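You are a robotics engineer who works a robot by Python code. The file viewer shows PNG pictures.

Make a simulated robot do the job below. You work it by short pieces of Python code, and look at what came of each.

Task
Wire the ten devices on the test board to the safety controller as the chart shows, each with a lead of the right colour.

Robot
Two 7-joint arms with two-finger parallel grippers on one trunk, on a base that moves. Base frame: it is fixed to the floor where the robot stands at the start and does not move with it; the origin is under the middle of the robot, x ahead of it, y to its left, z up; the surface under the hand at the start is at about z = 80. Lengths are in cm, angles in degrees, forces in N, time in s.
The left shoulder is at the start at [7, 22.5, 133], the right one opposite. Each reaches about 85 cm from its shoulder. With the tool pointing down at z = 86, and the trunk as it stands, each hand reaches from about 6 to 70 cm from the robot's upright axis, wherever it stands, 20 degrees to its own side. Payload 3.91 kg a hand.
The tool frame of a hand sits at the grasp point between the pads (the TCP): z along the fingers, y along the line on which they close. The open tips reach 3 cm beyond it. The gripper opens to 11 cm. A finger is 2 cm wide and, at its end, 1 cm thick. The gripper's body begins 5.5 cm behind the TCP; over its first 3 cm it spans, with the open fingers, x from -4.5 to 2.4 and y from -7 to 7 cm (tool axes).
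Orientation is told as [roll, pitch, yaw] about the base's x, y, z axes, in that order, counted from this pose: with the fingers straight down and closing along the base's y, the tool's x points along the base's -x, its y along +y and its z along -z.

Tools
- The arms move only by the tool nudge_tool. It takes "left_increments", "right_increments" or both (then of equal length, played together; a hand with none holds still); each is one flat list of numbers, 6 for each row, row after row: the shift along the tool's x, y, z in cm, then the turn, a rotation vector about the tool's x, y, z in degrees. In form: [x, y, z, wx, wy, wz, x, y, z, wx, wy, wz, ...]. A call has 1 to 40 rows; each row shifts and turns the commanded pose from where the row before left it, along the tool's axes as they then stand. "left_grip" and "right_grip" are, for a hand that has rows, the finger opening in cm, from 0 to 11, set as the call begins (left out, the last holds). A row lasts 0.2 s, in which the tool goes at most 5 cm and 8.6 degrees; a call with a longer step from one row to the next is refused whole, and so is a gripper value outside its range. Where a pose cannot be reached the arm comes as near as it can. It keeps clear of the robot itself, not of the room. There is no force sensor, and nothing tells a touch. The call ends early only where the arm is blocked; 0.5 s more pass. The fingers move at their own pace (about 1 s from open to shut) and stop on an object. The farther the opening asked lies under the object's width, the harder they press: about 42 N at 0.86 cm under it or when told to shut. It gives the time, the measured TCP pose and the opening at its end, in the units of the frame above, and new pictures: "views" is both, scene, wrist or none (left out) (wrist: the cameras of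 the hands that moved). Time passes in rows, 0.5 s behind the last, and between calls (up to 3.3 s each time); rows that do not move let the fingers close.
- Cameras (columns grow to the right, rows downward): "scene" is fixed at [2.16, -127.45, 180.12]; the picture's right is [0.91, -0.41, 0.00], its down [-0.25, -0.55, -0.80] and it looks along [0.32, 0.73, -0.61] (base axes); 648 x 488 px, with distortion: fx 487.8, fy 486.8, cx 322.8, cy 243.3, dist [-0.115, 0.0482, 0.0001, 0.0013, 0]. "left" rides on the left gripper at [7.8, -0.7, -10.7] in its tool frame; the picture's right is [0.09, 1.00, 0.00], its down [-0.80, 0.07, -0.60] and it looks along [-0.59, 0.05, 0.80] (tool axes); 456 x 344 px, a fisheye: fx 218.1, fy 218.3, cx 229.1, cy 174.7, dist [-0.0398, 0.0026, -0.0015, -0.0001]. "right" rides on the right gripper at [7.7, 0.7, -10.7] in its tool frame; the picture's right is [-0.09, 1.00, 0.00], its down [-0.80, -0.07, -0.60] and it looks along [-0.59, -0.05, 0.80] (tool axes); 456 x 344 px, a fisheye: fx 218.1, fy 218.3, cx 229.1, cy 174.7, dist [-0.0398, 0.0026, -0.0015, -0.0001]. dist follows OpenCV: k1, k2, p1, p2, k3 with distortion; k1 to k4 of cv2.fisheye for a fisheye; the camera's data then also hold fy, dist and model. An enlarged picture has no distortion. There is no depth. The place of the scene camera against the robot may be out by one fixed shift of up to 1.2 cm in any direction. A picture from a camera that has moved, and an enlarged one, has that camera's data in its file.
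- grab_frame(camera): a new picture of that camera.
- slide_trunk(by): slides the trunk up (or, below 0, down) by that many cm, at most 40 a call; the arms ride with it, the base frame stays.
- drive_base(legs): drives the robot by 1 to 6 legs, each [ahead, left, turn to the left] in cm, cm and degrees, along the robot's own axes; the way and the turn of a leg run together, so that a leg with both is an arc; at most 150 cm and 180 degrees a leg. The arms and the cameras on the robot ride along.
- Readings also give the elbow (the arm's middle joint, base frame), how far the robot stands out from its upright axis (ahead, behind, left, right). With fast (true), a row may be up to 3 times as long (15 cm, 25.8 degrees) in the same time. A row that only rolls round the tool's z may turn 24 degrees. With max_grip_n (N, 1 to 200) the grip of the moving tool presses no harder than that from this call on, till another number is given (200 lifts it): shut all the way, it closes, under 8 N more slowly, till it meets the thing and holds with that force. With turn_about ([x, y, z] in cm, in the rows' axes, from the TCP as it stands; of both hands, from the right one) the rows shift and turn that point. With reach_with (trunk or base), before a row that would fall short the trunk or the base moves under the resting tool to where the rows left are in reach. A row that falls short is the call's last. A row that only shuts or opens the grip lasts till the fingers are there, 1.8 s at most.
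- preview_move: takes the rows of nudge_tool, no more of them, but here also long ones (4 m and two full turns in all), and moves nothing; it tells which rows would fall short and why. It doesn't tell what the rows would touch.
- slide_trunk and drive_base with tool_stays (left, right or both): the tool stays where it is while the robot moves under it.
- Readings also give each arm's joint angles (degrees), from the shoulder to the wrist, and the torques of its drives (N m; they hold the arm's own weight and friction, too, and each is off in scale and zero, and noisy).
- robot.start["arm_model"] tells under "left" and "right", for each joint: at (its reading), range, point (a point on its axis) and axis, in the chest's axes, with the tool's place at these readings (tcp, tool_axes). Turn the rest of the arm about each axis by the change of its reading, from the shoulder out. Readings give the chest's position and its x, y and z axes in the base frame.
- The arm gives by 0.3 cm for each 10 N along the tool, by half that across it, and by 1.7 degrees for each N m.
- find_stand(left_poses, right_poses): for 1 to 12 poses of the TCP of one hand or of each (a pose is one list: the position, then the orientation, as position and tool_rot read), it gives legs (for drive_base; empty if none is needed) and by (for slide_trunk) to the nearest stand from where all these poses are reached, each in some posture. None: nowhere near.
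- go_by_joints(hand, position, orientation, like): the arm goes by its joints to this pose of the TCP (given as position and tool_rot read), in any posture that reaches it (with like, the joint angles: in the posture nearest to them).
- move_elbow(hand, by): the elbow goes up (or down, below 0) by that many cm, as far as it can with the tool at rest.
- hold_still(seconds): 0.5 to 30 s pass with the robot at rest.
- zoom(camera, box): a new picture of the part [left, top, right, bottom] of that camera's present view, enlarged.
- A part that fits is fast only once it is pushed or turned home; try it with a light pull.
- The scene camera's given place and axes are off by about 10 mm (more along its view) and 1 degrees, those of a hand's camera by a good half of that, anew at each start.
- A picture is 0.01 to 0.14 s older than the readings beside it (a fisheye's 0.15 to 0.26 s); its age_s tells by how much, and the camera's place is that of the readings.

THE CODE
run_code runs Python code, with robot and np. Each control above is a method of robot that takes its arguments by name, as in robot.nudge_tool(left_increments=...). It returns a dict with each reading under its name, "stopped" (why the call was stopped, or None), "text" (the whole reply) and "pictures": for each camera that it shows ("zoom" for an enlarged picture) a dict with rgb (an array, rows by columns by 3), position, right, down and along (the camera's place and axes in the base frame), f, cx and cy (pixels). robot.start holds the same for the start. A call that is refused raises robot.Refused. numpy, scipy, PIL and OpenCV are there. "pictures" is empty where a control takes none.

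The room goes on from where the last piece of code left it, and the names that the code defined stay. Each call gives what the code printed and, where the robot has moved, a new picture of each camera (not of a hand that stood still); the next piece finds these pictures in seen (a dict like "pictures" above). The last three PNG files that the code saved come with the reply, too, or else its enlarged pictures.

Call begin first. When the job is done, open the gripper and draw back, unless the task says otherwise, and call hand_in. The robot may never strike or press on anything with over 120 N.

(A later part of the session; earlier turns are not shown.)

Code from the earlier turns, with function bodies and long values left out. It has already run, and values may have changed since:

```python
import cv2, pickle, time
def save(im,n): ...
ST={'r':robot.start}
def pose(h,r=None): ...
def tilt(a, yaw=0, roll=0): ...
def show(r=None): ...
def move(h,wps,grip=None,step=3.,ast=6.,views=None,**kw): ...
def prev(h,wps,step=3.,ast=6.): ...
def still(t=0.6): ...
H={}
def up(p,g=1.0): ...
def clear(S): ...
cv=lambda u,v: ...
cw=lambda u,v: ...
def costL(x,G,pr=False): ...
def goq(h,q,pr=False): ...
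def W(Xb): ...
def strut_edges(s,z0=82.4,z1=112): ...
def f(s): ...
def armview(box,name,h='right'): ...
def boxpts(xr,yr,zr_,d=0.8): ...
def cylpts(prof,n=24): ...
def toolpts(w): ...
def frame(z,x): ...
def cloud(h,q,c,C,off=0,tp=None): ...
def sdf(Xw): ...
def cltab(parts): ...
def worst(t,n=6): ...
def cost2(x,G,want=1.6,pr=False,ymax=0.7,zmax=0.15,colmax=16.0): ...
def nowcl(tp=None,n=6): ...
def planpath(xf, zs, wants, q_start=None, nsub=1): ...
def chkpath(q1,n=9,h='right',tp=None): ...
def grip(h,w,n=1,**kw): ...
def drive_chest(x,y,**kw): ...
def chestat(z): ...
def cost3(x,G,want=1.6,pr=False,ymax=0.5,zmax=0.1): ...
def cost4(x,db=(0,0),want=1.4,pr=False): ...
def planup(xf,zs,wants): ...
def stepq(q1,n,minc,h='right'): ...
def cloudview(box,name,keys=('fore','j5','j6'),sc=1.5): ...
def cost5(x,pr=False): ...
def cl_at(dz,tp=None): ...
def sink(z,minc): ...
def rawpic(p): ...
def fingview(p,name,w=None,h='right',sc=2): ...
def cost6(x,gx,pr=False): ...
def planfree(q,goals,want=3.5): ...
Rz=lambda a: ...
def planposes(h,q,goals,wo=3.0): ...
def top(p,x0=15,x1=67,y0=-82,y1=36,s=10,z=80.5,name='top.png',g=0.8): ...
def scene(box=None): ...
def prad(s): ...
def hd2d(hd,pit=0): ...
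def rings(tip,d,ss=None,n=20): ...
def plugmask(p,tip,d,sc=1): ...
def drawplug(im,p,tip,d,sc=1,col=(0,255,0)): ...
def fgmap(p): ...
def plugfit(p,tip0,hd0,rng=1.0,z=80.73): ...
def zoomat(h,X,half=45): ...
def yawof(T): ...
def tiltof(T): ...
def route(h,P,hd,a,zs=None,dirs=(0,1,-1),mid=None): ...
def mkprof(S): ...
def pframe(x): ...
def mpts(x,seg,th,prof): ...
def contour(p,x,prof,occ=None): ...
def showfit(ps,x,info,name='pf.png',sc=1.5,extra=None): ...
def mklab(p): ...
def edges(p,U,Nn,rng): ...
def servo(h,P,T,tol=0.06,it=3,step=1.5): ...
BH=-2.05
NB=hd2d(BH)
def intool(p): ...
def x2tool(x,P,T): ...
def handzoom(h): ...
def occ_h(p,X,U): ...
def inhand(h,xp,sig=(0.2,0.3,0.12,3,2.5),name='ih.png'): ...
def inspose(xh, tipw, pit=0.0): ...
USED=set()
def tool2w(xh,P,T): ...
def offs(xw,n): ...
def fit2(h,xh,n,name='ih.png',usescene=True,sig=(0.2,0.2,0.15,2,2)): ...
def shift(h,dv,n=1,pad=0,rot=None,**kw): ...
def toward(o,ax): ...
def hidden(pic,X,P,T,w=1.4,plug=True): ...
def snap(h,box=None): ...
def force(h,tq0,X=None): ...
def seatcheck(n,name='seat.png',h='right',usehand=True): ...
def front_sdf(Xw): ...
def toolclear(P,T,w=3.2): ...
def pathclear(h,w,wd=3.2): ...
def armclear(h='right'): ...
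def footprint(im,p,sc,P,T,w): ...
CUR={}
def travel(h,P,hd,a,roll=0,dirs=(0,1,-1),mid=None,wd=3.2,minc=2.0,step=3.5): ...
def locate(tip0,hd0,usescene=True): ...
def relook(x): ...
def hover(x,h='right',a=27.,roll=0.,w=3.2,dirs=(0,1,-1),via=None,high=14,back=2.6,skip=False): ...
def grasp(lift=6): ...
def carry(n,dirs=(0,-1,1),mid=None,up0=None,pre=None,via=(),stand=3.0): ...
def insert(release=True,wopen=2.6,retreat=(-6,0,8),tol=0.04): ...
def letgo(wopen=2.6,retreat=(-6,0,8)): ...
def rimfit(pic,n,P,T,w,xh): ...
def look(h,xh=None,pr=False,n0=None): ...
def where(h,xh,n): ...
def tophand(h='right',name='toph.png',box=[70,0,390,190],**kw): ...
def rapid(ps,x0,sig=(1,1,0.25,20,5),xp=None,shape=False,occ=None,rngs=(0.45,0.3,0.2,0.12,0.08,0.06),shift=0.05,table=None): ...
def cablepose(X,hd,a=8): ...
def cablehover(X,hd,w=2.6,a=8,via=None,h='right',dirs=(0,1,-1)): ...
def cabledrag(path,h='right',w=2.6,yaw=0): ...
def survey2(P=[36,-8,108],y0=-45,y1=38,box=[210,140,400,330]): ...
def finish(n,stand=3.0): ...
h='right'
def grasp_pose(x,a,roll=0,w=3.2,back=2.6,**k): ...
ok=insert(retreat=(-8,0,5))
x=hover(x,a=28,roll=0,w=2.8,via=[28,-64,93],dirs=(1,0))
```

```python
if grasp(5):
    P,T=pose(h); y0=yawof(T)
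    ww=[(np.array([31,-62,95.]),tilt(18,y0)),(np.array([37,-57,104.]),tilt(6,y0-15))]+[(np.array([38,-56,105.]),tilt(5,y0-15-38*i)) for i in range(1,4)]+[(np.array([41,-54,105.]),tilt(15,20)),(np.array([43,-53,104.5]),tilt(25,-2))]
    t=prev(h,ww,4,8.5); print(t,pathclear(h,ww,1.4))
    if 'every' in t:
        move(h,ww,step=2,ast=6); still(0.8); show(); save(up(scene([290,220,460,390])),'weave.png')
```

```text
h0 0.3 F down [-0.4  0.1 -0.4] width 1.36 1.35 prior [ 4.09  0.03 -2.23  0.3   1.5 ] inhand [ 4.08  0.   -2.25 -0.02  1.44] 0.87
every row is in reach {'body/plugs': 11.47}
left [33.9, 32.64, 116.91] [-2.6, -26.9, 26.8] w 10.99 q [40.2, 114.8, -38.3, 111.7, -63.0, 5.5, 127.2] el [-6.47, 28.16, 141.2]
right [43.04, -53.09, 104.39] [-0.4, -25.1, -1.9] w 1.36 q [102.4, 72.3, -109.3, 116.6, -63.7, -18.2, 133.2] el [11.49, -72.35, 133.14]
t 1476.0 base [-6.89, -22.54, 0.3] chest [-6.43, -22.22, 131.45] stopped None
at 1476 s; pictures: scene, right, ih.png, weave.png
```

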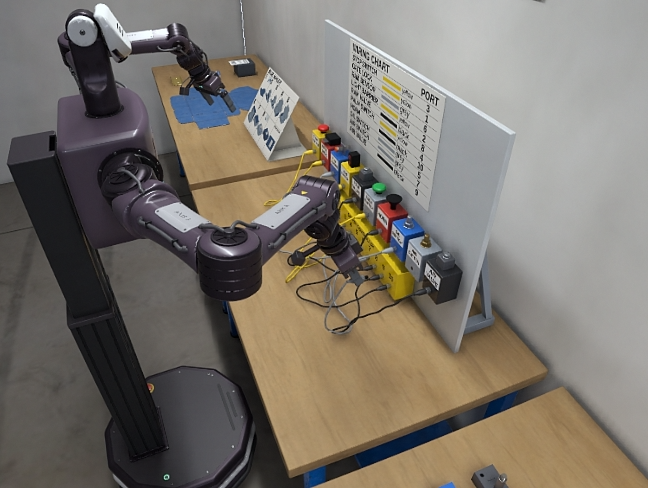

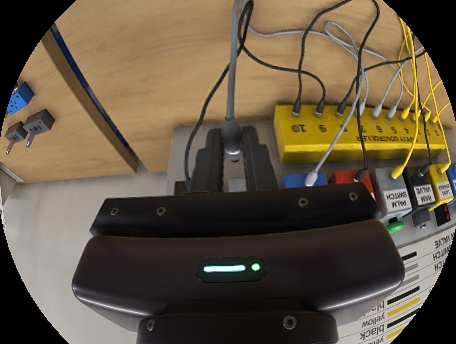

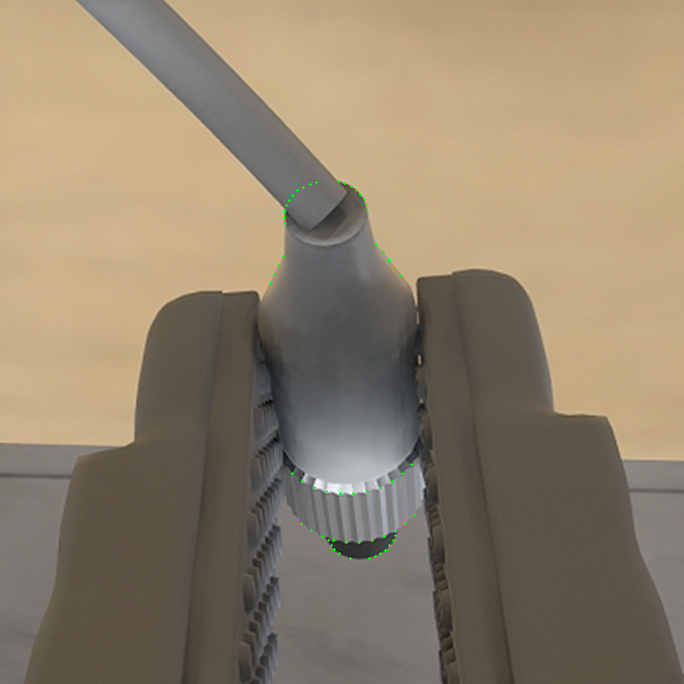

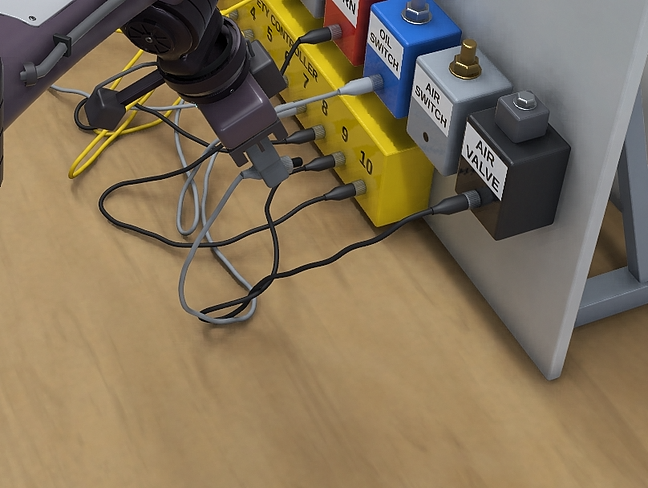

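```python
carry('AIRS',up0=[44,-52.5,104.5],pre=[47,-51.4,103.5],dirs=(0,))
```

```text
arm {'j6/dev': 13.73, 'j6/board': 18.26} [96.6, 55.6, -111.4, 94.5, -51.4, -16.0, 128.3] w 1.35
holes 1 e [-0.04  0.01  0.   -0.01 -0.02  0.  ] inl 0.88 inhand [ 4.3   0.02 -2.35  0.39  2.47] off [-2.87  0.1  -0.04  0.37  1.06]
at 1480 s; pictures: scene, right, pre.png
```

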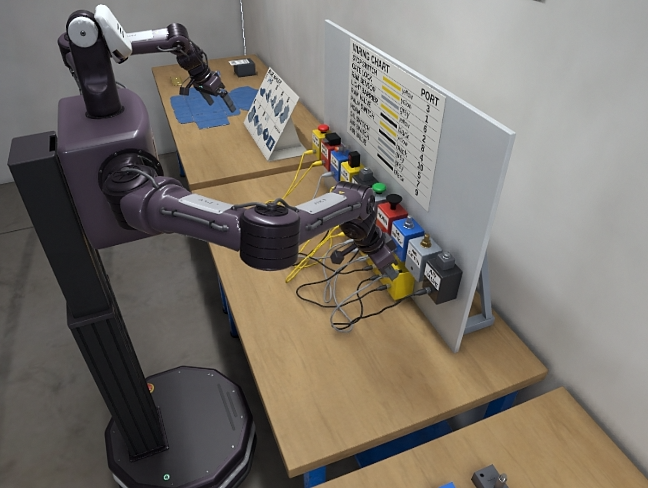

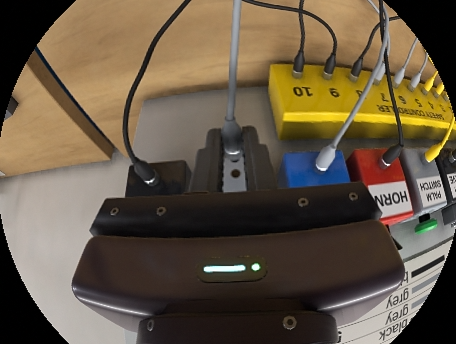

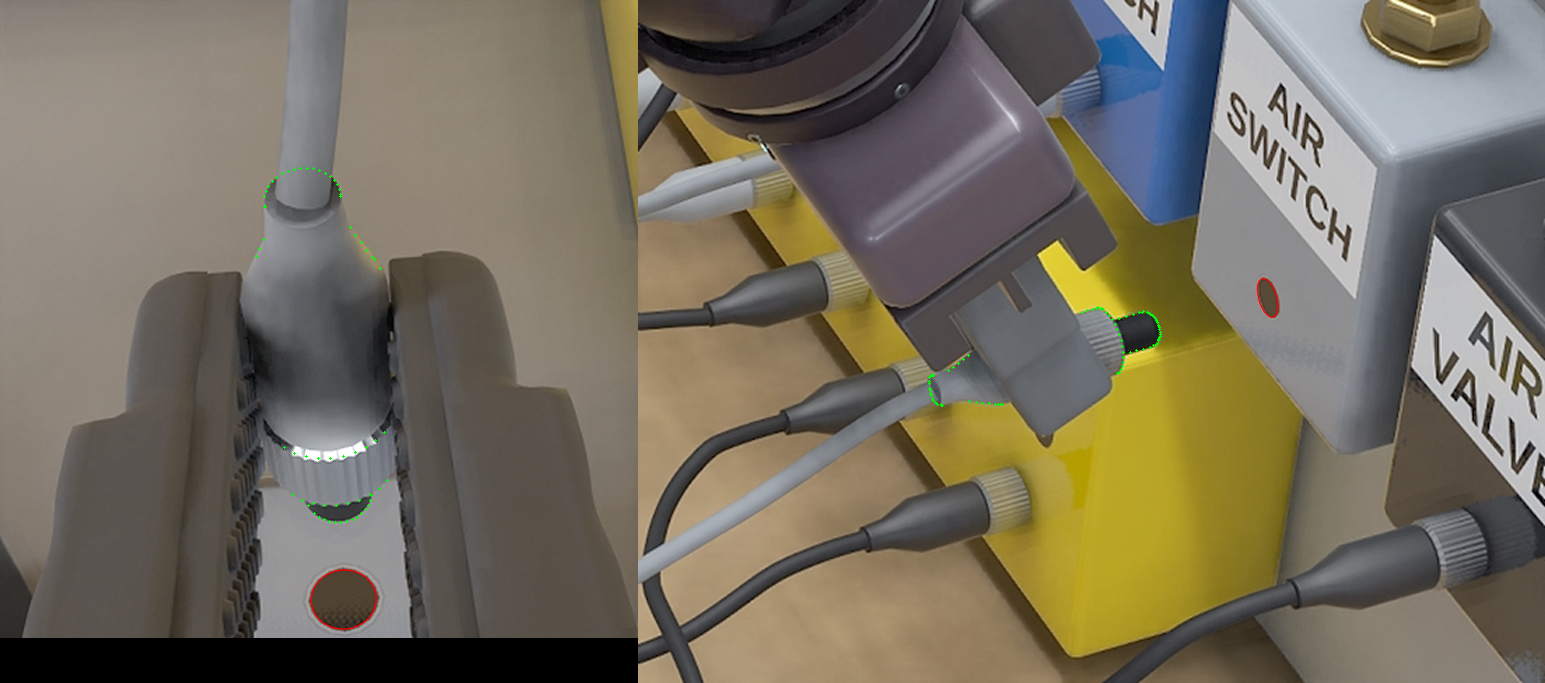

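```python
ok=insert(retreat=(-8,0,5)); print(ok)
if ok:
    move(h,[(np.array([36,-48,112.]),tilt(20,0))]); still(0.8); save(up(scene([280,220,460,370])),'weave.png'); print(sorted(USED),len(USED))
```

```text
align [-0.5  -0.1  -0.08  0.14 -0.07] 1R [-0.07  0.08  0.  ]
align [-0.53 -0.08  0.05  0.13  0.05] 1R [-0.01  0.02  0.  ]
align [-0.51  0.05  0.08  0.07 -0.03] 1R [0.01 0.1  0.  ]
align [-0.56 -0.03  0.01 -0.06 -0.03] 1R [ 0.02 -0.1  -0.  ]
enter [ 0.37  0.02 -0.03  0.13 -0.31] 1R [ 4.3 -0.1  0.6]
push [ 0.85  0.15 -0.08  0.2  -0.57] 0 [14.  -0.2 -3.1]
push [ 1.25  0.05  0.    0.18 -0.57] 0 [13.8  1.  -3. ]
push [ 1.22  0.07 -0.06  0.11 -0.71] 0 [22.1  1.6 -5.6]
relax [ 1.28  0.15 -0.05  0.28 -0.29] 0 [ 6.9 -0.1 -0.2]
AIRS seat [ 1.08  0.06 -0.11  0.54 -2.12] 0.66
True
['AIRS', 'AIRV', 'GATE', 'HORN', 'LIGHT', 'OIL', 'PALM', 'RAMS', 'RAMV', 'STOP', 'p1', 'p10', 'p2', 'p3', 'p4', 'p5', 'p6', 'p7', 'p8', 'p9'] 20
at 1500 s; pictures: scene, right, seat.png, weave.png
```

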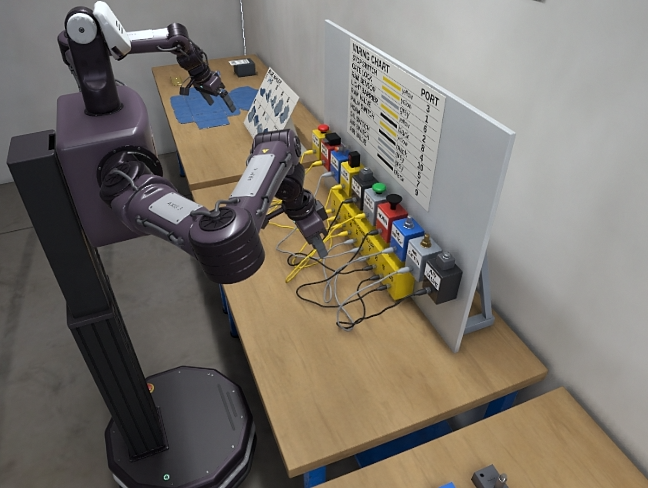

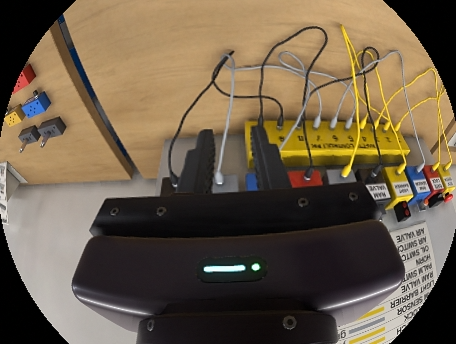

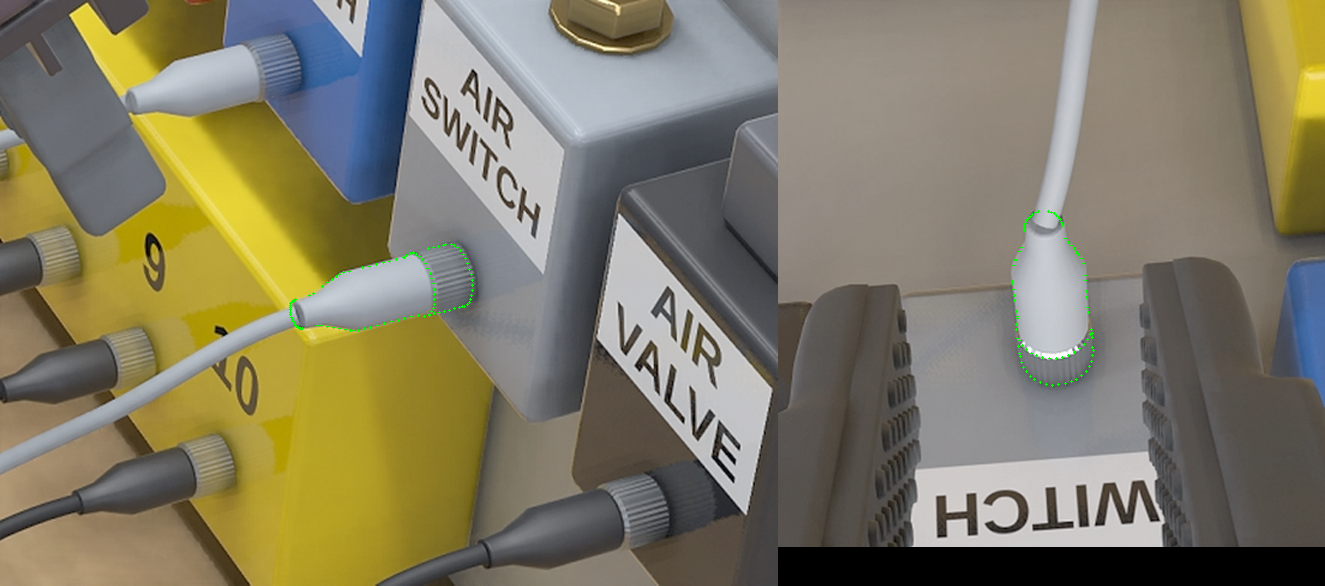

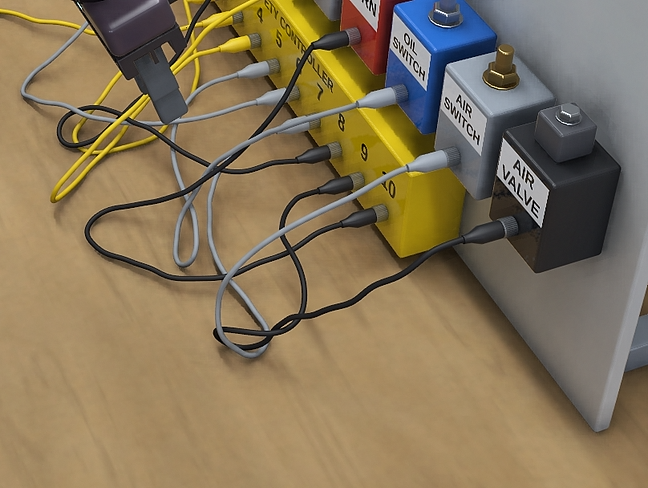

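```python
move(h,[(np.array([26,-52,120.]),tilt(25,0))],grip=9); drive_chest(-20,-10); still(1.0); show()
def strip(names,name):
    tiles=[]
    for n in names:
        p=zoomat('scene',H[n]-1.5*NB,14); im=up(p); hh,ww_=im.shape[:2]; im=cv2.resize(im,(380,int(380*hh/ww_)),interpolation=cv2.INTER_AREA).copy()
        cv2.putText(im,n,(6,22),cv2.FONT_HERSHEY_SIMPLEX,0.7,(255,0,0),2); tiles.append(im[:280])
    save(np.vstack([np.hstack(tiles[:5]),np.hstack(tiles[5:])]),name)
strip(['p%d'%i for i in range(1,11)],'ports.png'); strip(['STOP','GATE','RAMS','LIGHT','RAMV','PALM','HORN','OIL','AIRS','AIRV'],'devs.png')
save(up(scene([330,25,470,215])),'chart.png')
```

```text
left [20.41, 44.53, 117.07] [-2.7, -26.8, 26.6] w 10.99 q [39.9, 114.6, -39.4, 111.9, -61.8, 4.8, 127.2] el [-19.79, 40.05, 141.79]
right [16.83, -38.27, 116.43] [-0.1, -22.6, 0.0] w 8.97 q [155.1, 80.7, -132.8, 144.2, -84.7, 2.9, 151.5] el [-8.92, -62.04, 137.01]
t 1504.1 base [-20.27, -10.45, 0.2] chest [-20.0, -10.16, 132.06] stopped None
at 1504 s; pictures: scene, right, left, ports.png, devs.png, chart.png
```

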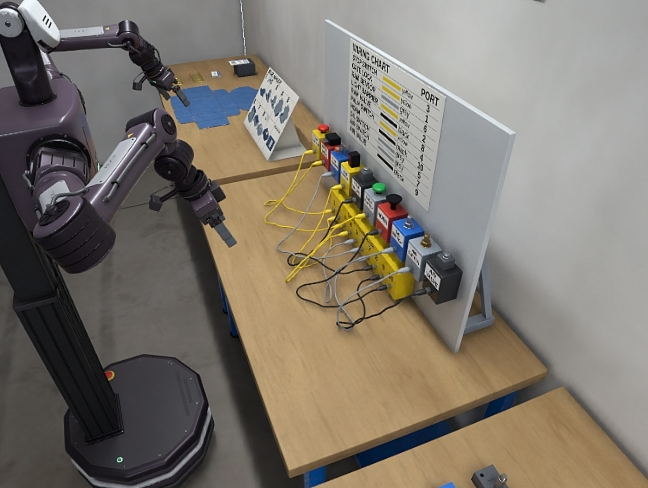

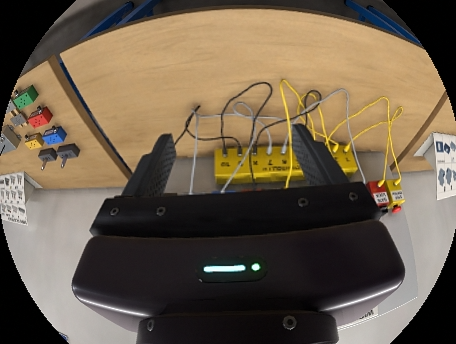

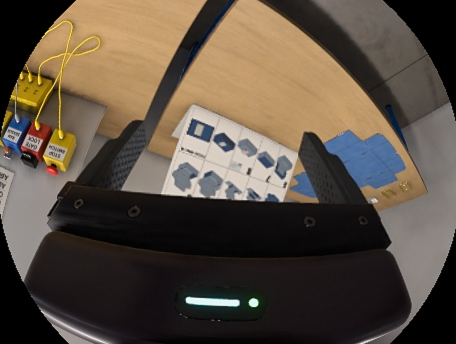

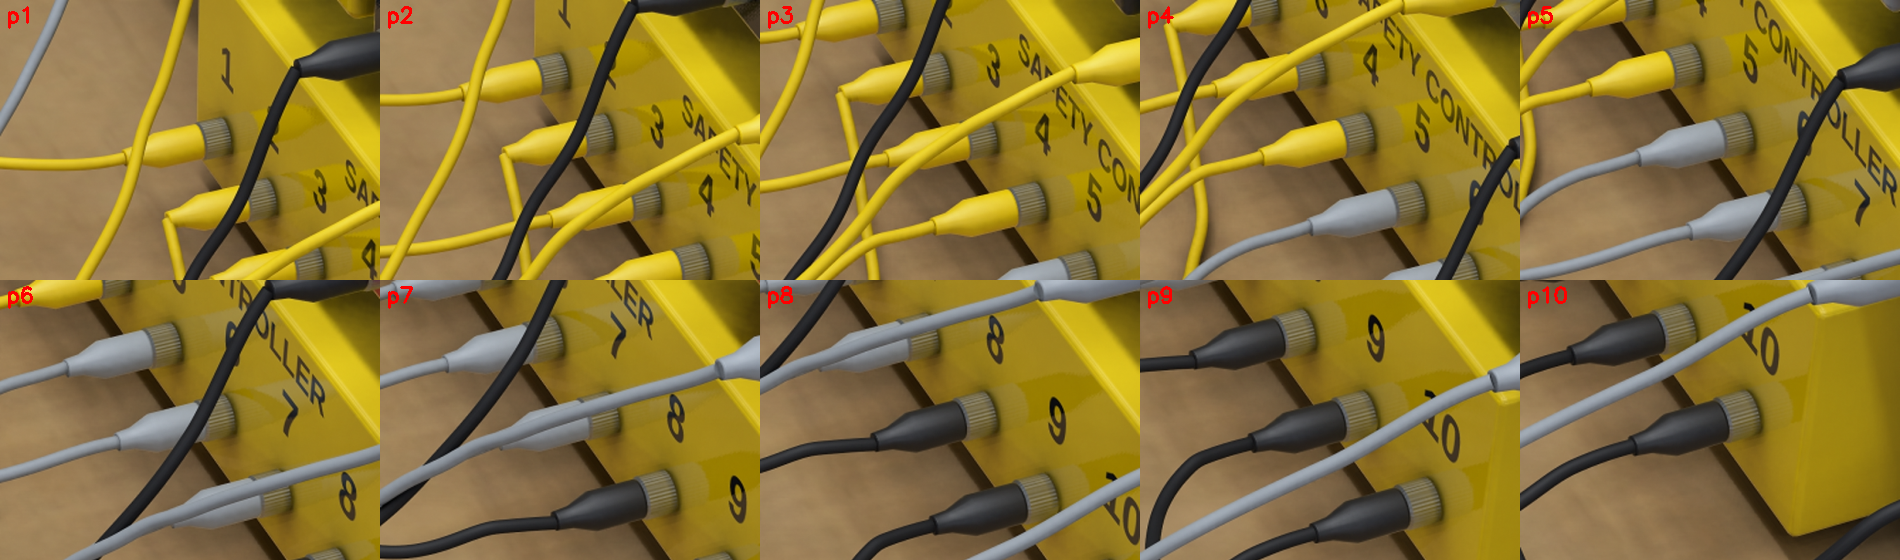

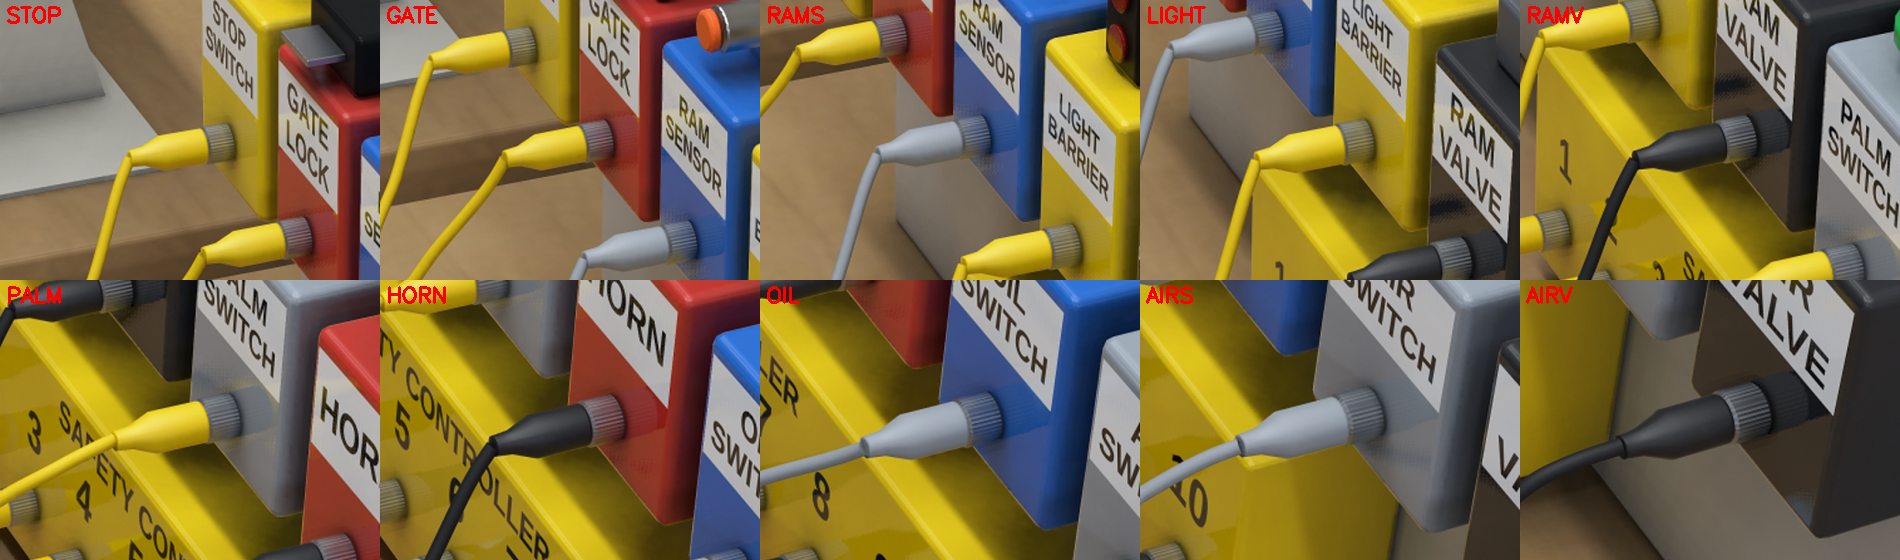

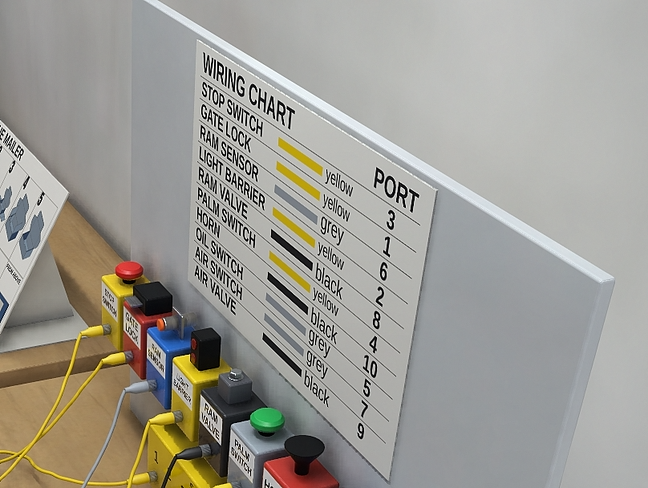

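```python
res={}
for n in ['p%d'%i for i in range(1,11)]+['STOP','GATE','RAMS','LIGHT','RAMV','PALM','HORN','OIL','AIRS','AIRV']:
    x0=np.r_[H[n]+1.15*NB,BH,0]; ps=[zoomat('scene',H[n]-2*NB,30)]
    def occ(p,X,U,n=n): return (X-H[n])@NB>-0.05
    xx,info=rapid(ps,x0,sig=(0.5,0.05,0.05,2,2),occ=occ,rngs=(0.25,0.18,0.12,0.08),shift=0.03); res[n]=(round(float(offs(xx,n)[0]),2),round(float(info['inl']),2))
print(res)
save(up(scene([255,140,385,270])),'t1.png'); save(up(scene([270,200,400,320])),'t2.png'); save(up(scene([290,225,440,340])),'t3.png')
```

```text
{'p1': (1.13, 0.63), 'p2': (1.13, 0.46), 'p3': (1.09, 0.56), 'p4': (1.1, 0.6), 'p5': (1.11, 0.87), 'p6': (1.17, 0.77), 'p7': (1.14, 0.72), 'p8': (1.16, 0.81), 'p9': (1.15, 0.72), 'p10': (1.16, 0.8), 'STOP': (0.89, 0.65), 'GATE': (0.97, 0.82), 'RAMS': (0.91, 0.68), 'LIGHT': (1.09, 0.57), 'RAMV': (1.12, 0.62), 'PALM': (1.12, 0.6), 'HORN': (1.01, 0.66), 'OIL': (1.11, 0.78), 'AIRS': (1.08, 0.69), 'AIRV': (1.09, 0.72)}
at 1504 s; pictures: t1.png, t2.png, t3.png
```

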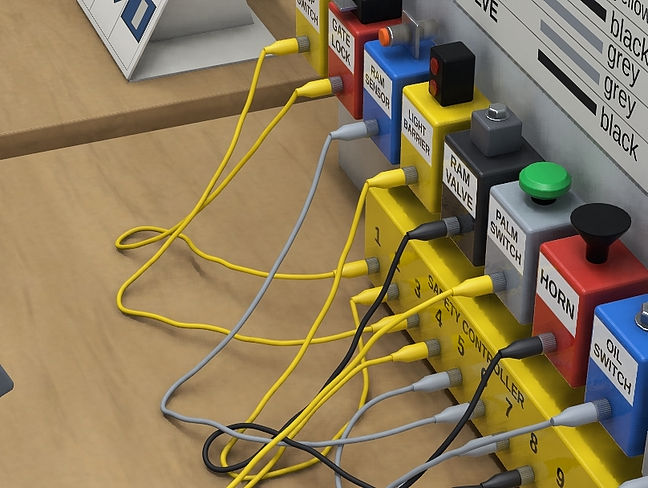

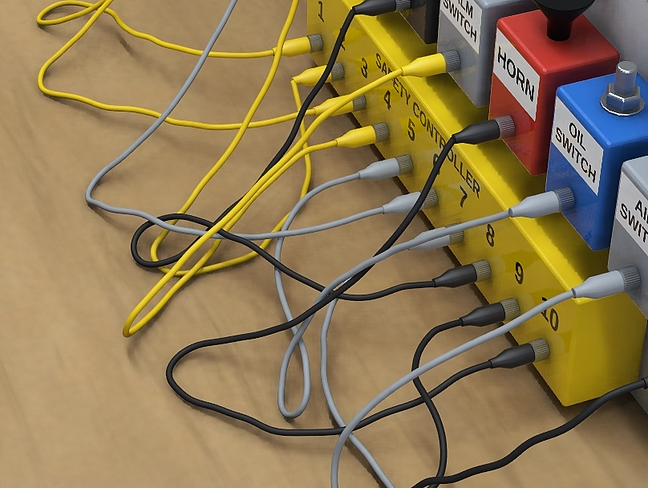

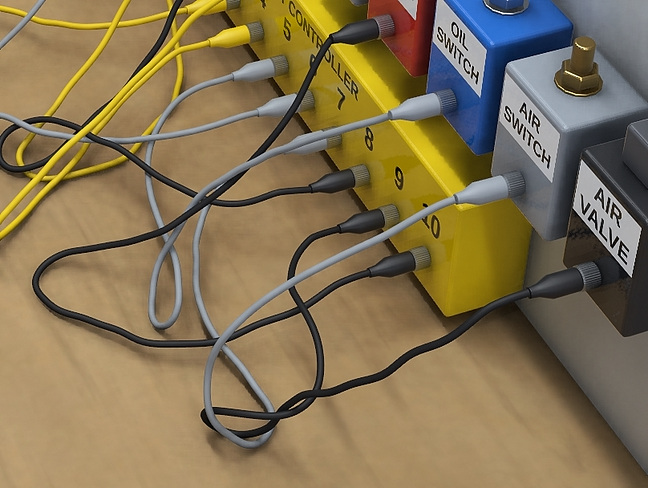

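```python
move(h,[(np.array([24,-30,116.]),tilt(20,0))],grip=9); drive_chest(-8,24)
ww=[(np.array([44,6,112.]),tilt(20,-2)),(np.array([53,8.5,107.]),tilt(12,-2))]; print(prev(h,ww),pathclear(h,ww,9))
```

```text
every row is in reach {'fing/plugs': 6.68}
at 1509 s; pictures: scene, right, left
```

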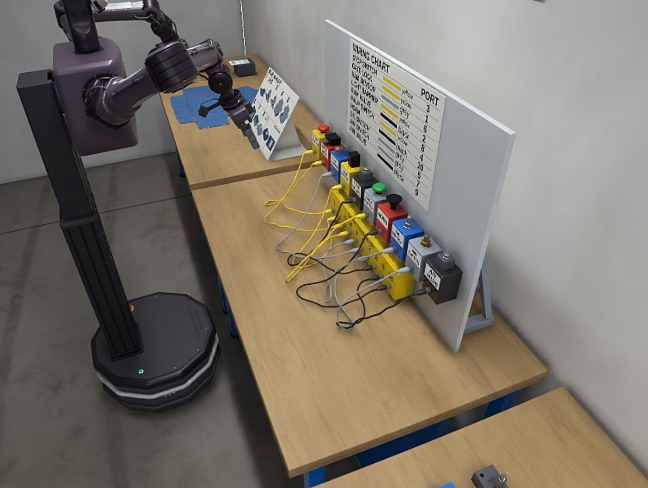

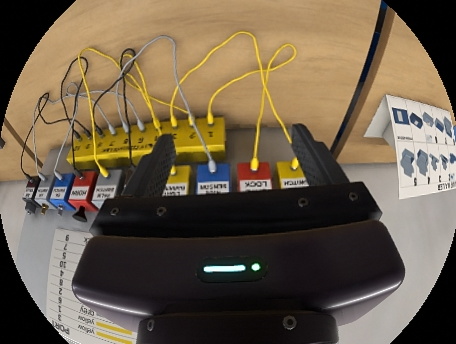

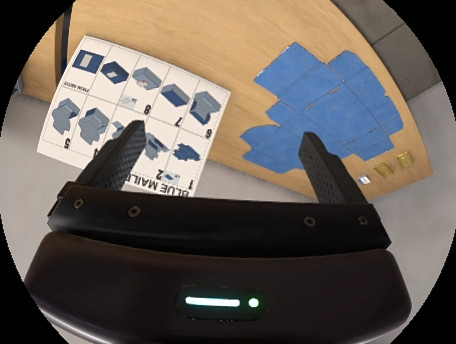

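```python
Tq=tilt(-15,178); Pq=np.array([56.5,6,114.])
print(worst(toolclear(Pq,Tq,3),4))
ww=[(np.array([40,4,116.]),tilt(5,45)),(np.array([42,4,116.]),tilt(0,100)),(np.array([44,4,116.]),tilt(-8,150)),(np.array([48,6,115.]),Tq),(Pq,Tq)]
print(prev(h,ww,4,8.5),pathclear(h,ww,3))
```

```text
{'fing/dev': 4.5, 'body/board': 4.91, 'fing/board': 10.48, 'body/dev': 11.12}
every row is in reach {'fing/dev': 4.5}
at 1509 s; pictures: scene
```

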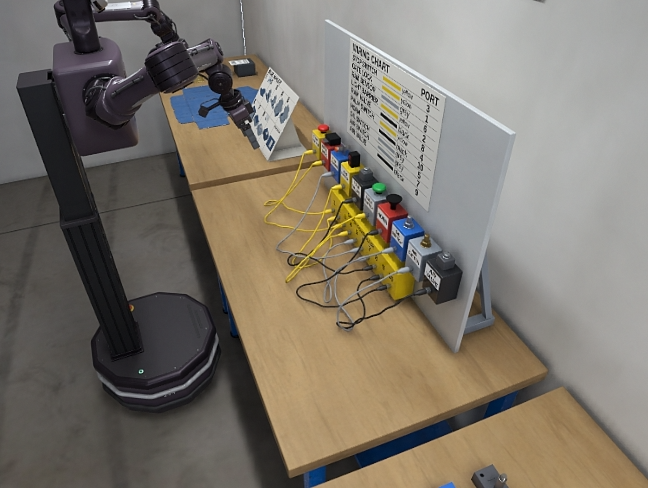

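```python
move(h,ww[:-1],grip=3,step=3,ast=7); move(h,ww[-1:],step=1.2); still(0.9); print(armclear(h))
def strip2(names,name,half=12):
    tiles=[]
    for n in names:
        p=zoomat('right',H[n]-1.0*NB,half); im=cv2.resize(up(p,0.8),(380,380),interpolation=cv2.INTER_AREA).copy()
        cv2.putText(im,n,(6,22),cv2.FONT_HERSHEY_SIMPLEX,0.7,(255,0,0),2); tiles.append(im)
    save(np.hstack(tiles),name)
strip2(['STOP','GATE','RAMS','LIGHT'],'d1.png'); strip2(['p1','p2','p3','p4'],'d2.png')
```

```text
{'j6/board': 13.27, 'j5/board': 16.65}
at 1517 s; pictures: scene, right, d1.png, d2.png
```

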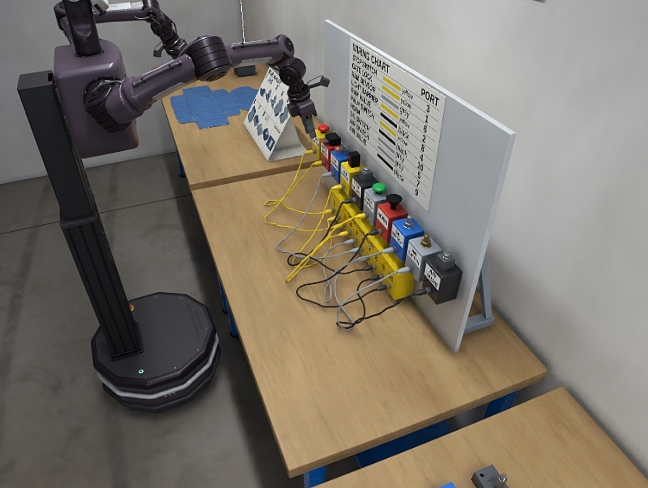

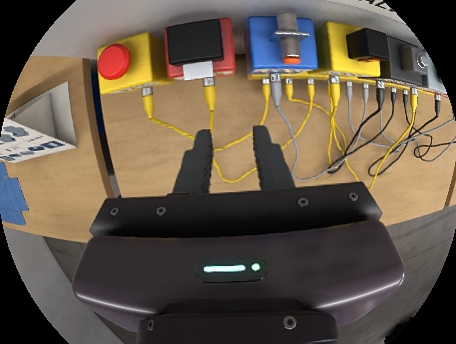

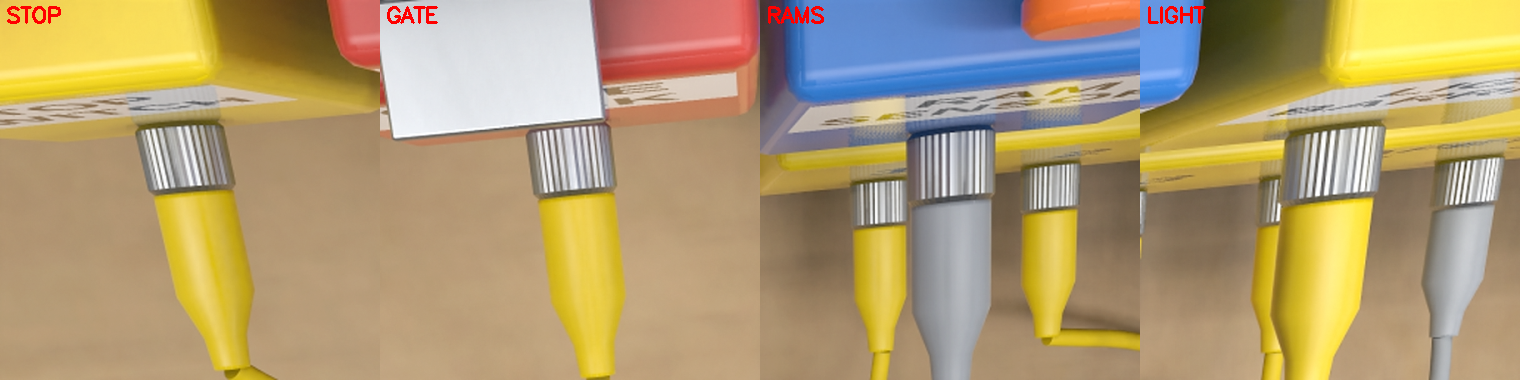

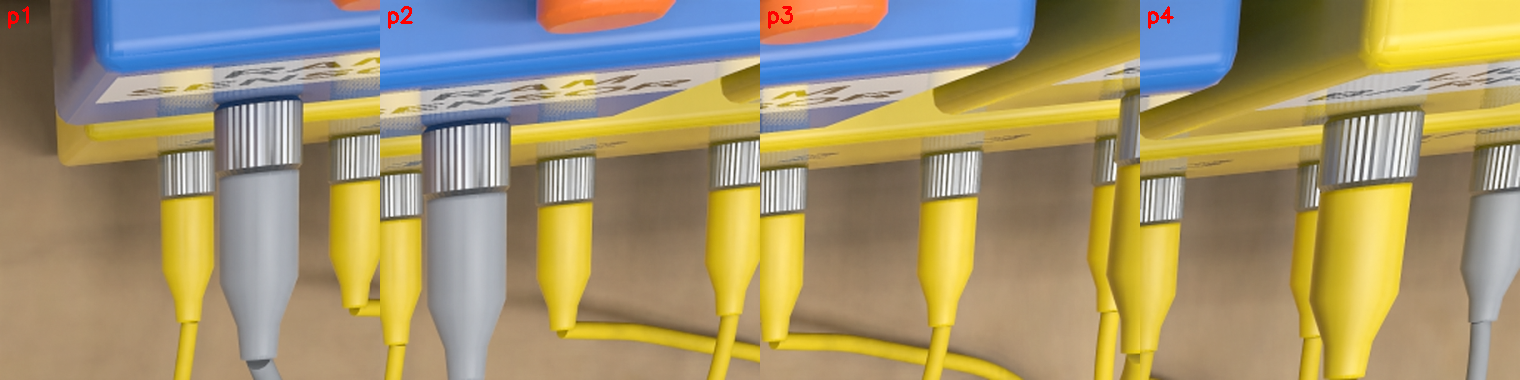

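```python
move(h,[(np.array([50,6,116.]),Tq)],step=2); drive_chest(-8,-6); P,T=pose(h)
ww=[(np.array([50,-24,116.]),Tq),(np.array([55.4,-24,114.5]),Tq)]; t=prev(h,ww); pc=pathclear(h,ww,3); print(t,pc)
if 'every' in t and min(pc.values())>3:
    move(h,ww,step=1.5); still(0.9); strip2(['RAMV','PALM','HORN','p5','p6'],'d1.png')
    move(h,[(np.array([49,-24,116.]),Tq)],step=2); drive_chest(-8,-26)
    ww=[(np.array([49,-48,116.]),Tq),(np.array([54.5,-48,114.5]),Tq)]; t=prev(h,ww); pc=pathclear(h,ww,3); print(t,pc)
    if 'every' in t and min(pc.values())>3:
        move(h,ww,step=1.5); still(0.9); strip2(['OIL','AIRS','AIRV'],'d2.png'); strip2(['p7','p8','p9','p10'],'d3.png',9)
```

```text
every row is in reach {'fing/dev': 4.59}
every row is in reach {'fing/dev': 4.63}
at 1530 s; pictures: scene, right, left, d1.png, d2.png, d3.png
```

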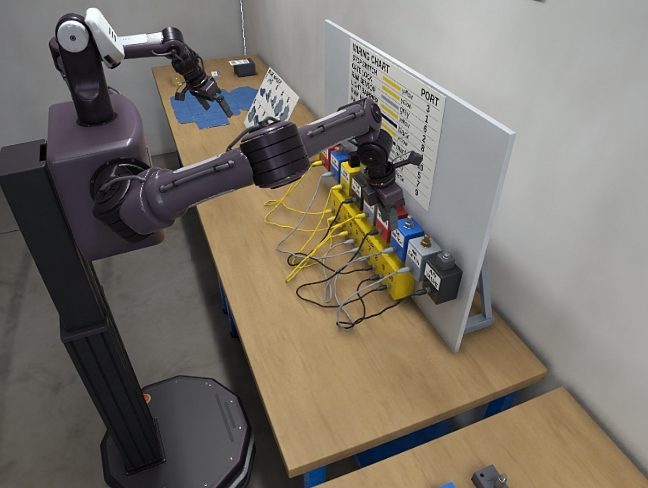

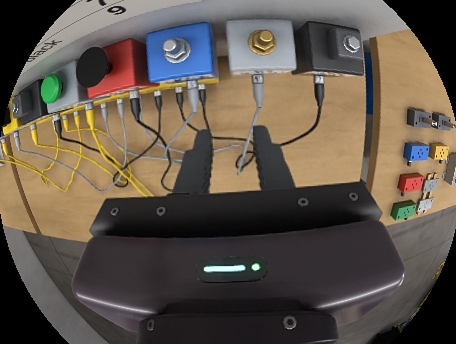

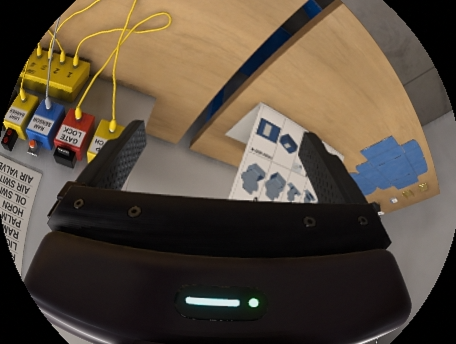

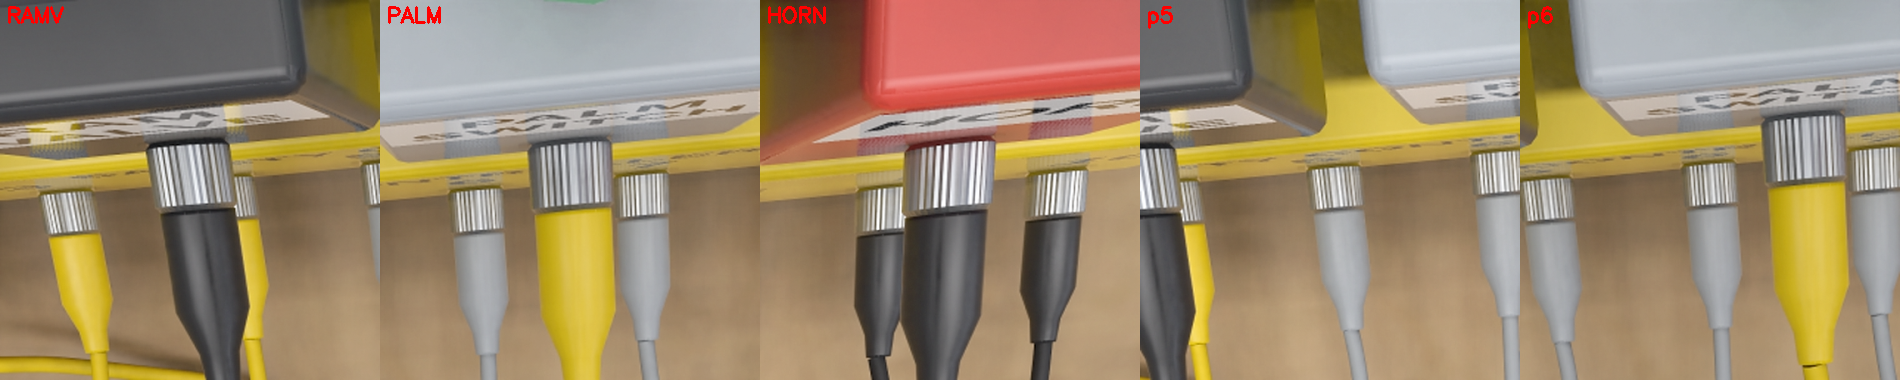

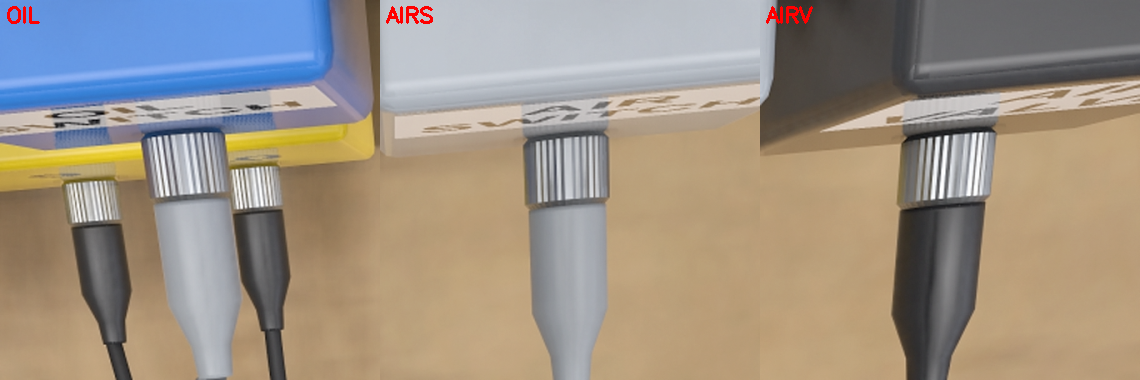

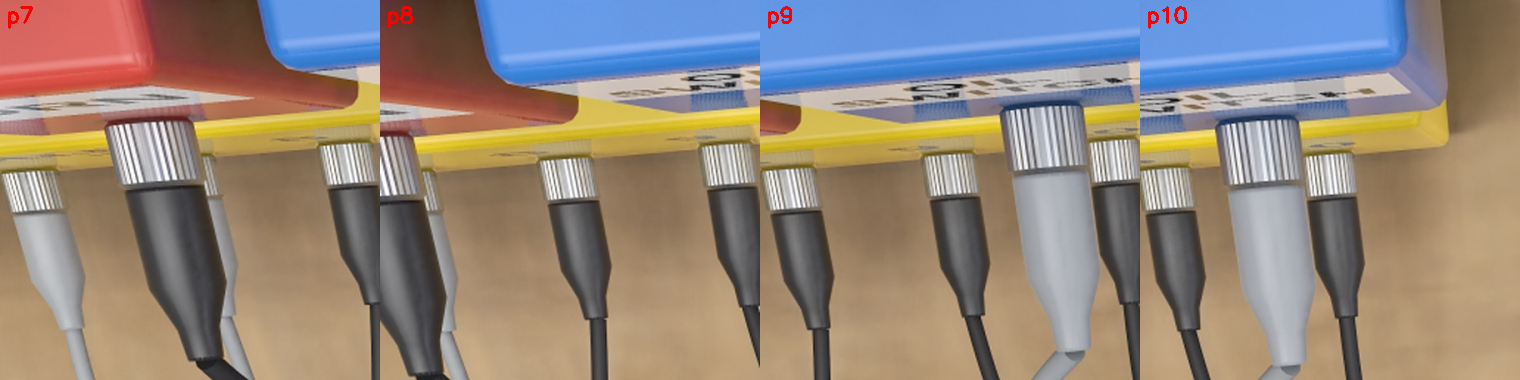

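```python
move(h,[(np.array([44,-50,116.]),Tq)],step=2); drive_chest(-6.5,-22)
travel(h,[42,-51,110],-2,26,0,(-1,0),None,3)
xh=np.array([4.35,0.02,-2.35,0.3,2.5]); Pi,Ti=inspose(xh,H['AIRS']+1.15*NB)
ww=[(Pi+[-4,0,6],Ti),(Pi+[-0.8,0,2.6],Ti)]; print(prev(h,ww),pathclear(h,ww,2.8)); move(h,ww,grip=2.8,step=1.5); still(0.9)
x0=np.r_[H['AIRS']+1.15*NB,BH,0]; p=zoomat(h,H['AIRS']-2*NB,45)
xx,info=rapid([p],x0,sig=(0.1,0.3,0.3,1,1),occ=lambda p,X,U:(X-H['AIRS'])@NB>-0.05,rngs=(0.3,0.2,0.12,0.08)); print(offs(xx,'AIRS'),info['inl']); showfit([p],xx,info,'hover.png',1.3)
```

```text
every row is in reach {'fing/dev': 1.5}
[ 1.16  0.02  0.1  -0.2  -0.13] 0.75
at 1543 s; pictures: scene, right, left, hover.png
```

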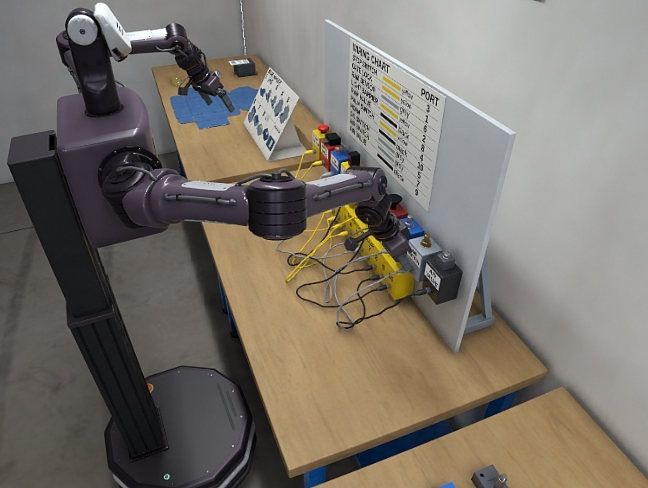

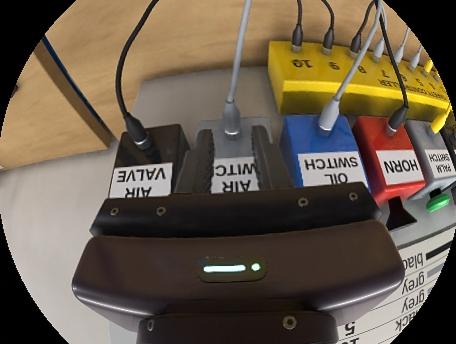

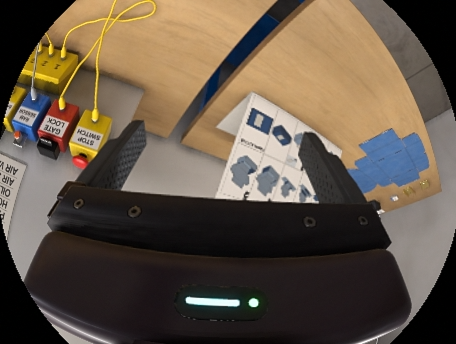

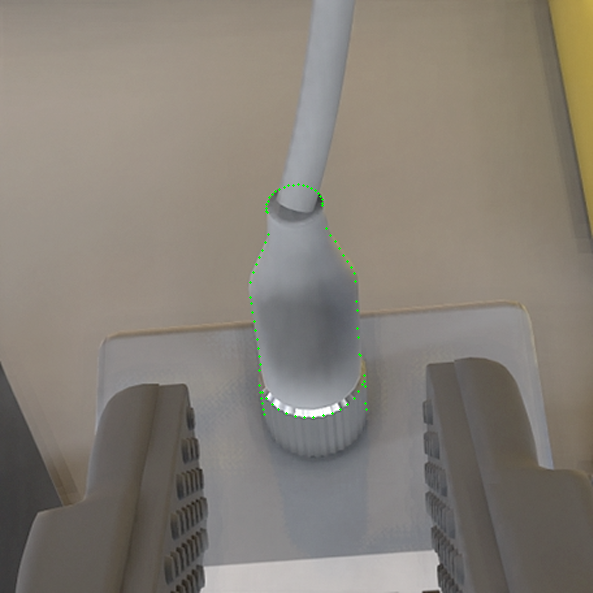

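```python
move(h,[(Pi,Ti)],step=0.8); still(0.8); tq0=np.array(ST['r'][h+'_joint torques'])
r=grip(h,0.0); still(0.6); P0=pose(h)[0].copy(); print('w',ST['r'][h+'_width'],'F',force(h,tq0))
for d in(-0.12,-0.10):
    shift(h,d*NB,2); still(0.6); print('pull',round(float((pose(h)[0]-P0)@NB),2),force(h,tq0))
save(up(zoomat('scene',H['AIRS']-1.5*NB,16)),'z1.png')
for d in(0.25,0.25,0.2):
    shift(h,d*NB,2); still(0.6); F=force(h,tq0); print('push',round(float((pose(h)[0]-P0)@NB),2),F)
    if F[0]>15: break
shift(h,-0.031*max(F[0]-3,0)*NB,2); CUR['n']='AIRS'; letgo(2.8,(-8,0,5))
```

```text
w 1.37 F [ 0.7 -3.4  0.8]
pull 0.0 [-2.2 -3.2  1.7]
pull -0.01 [-5.7 -3.7  3.2]
push 0.0 [ 0.1 -4.   1.2]
push 0.01 [ 7.5 -2.5 -1.5]
push 0.03 [13.6 -1.1 -5.2]
AIRS seat [ 1.08  0.05 -0.1   0.79 -1.88] 0.66
at 1558 s; pictures: scene, right, z1.png, seat.png
```

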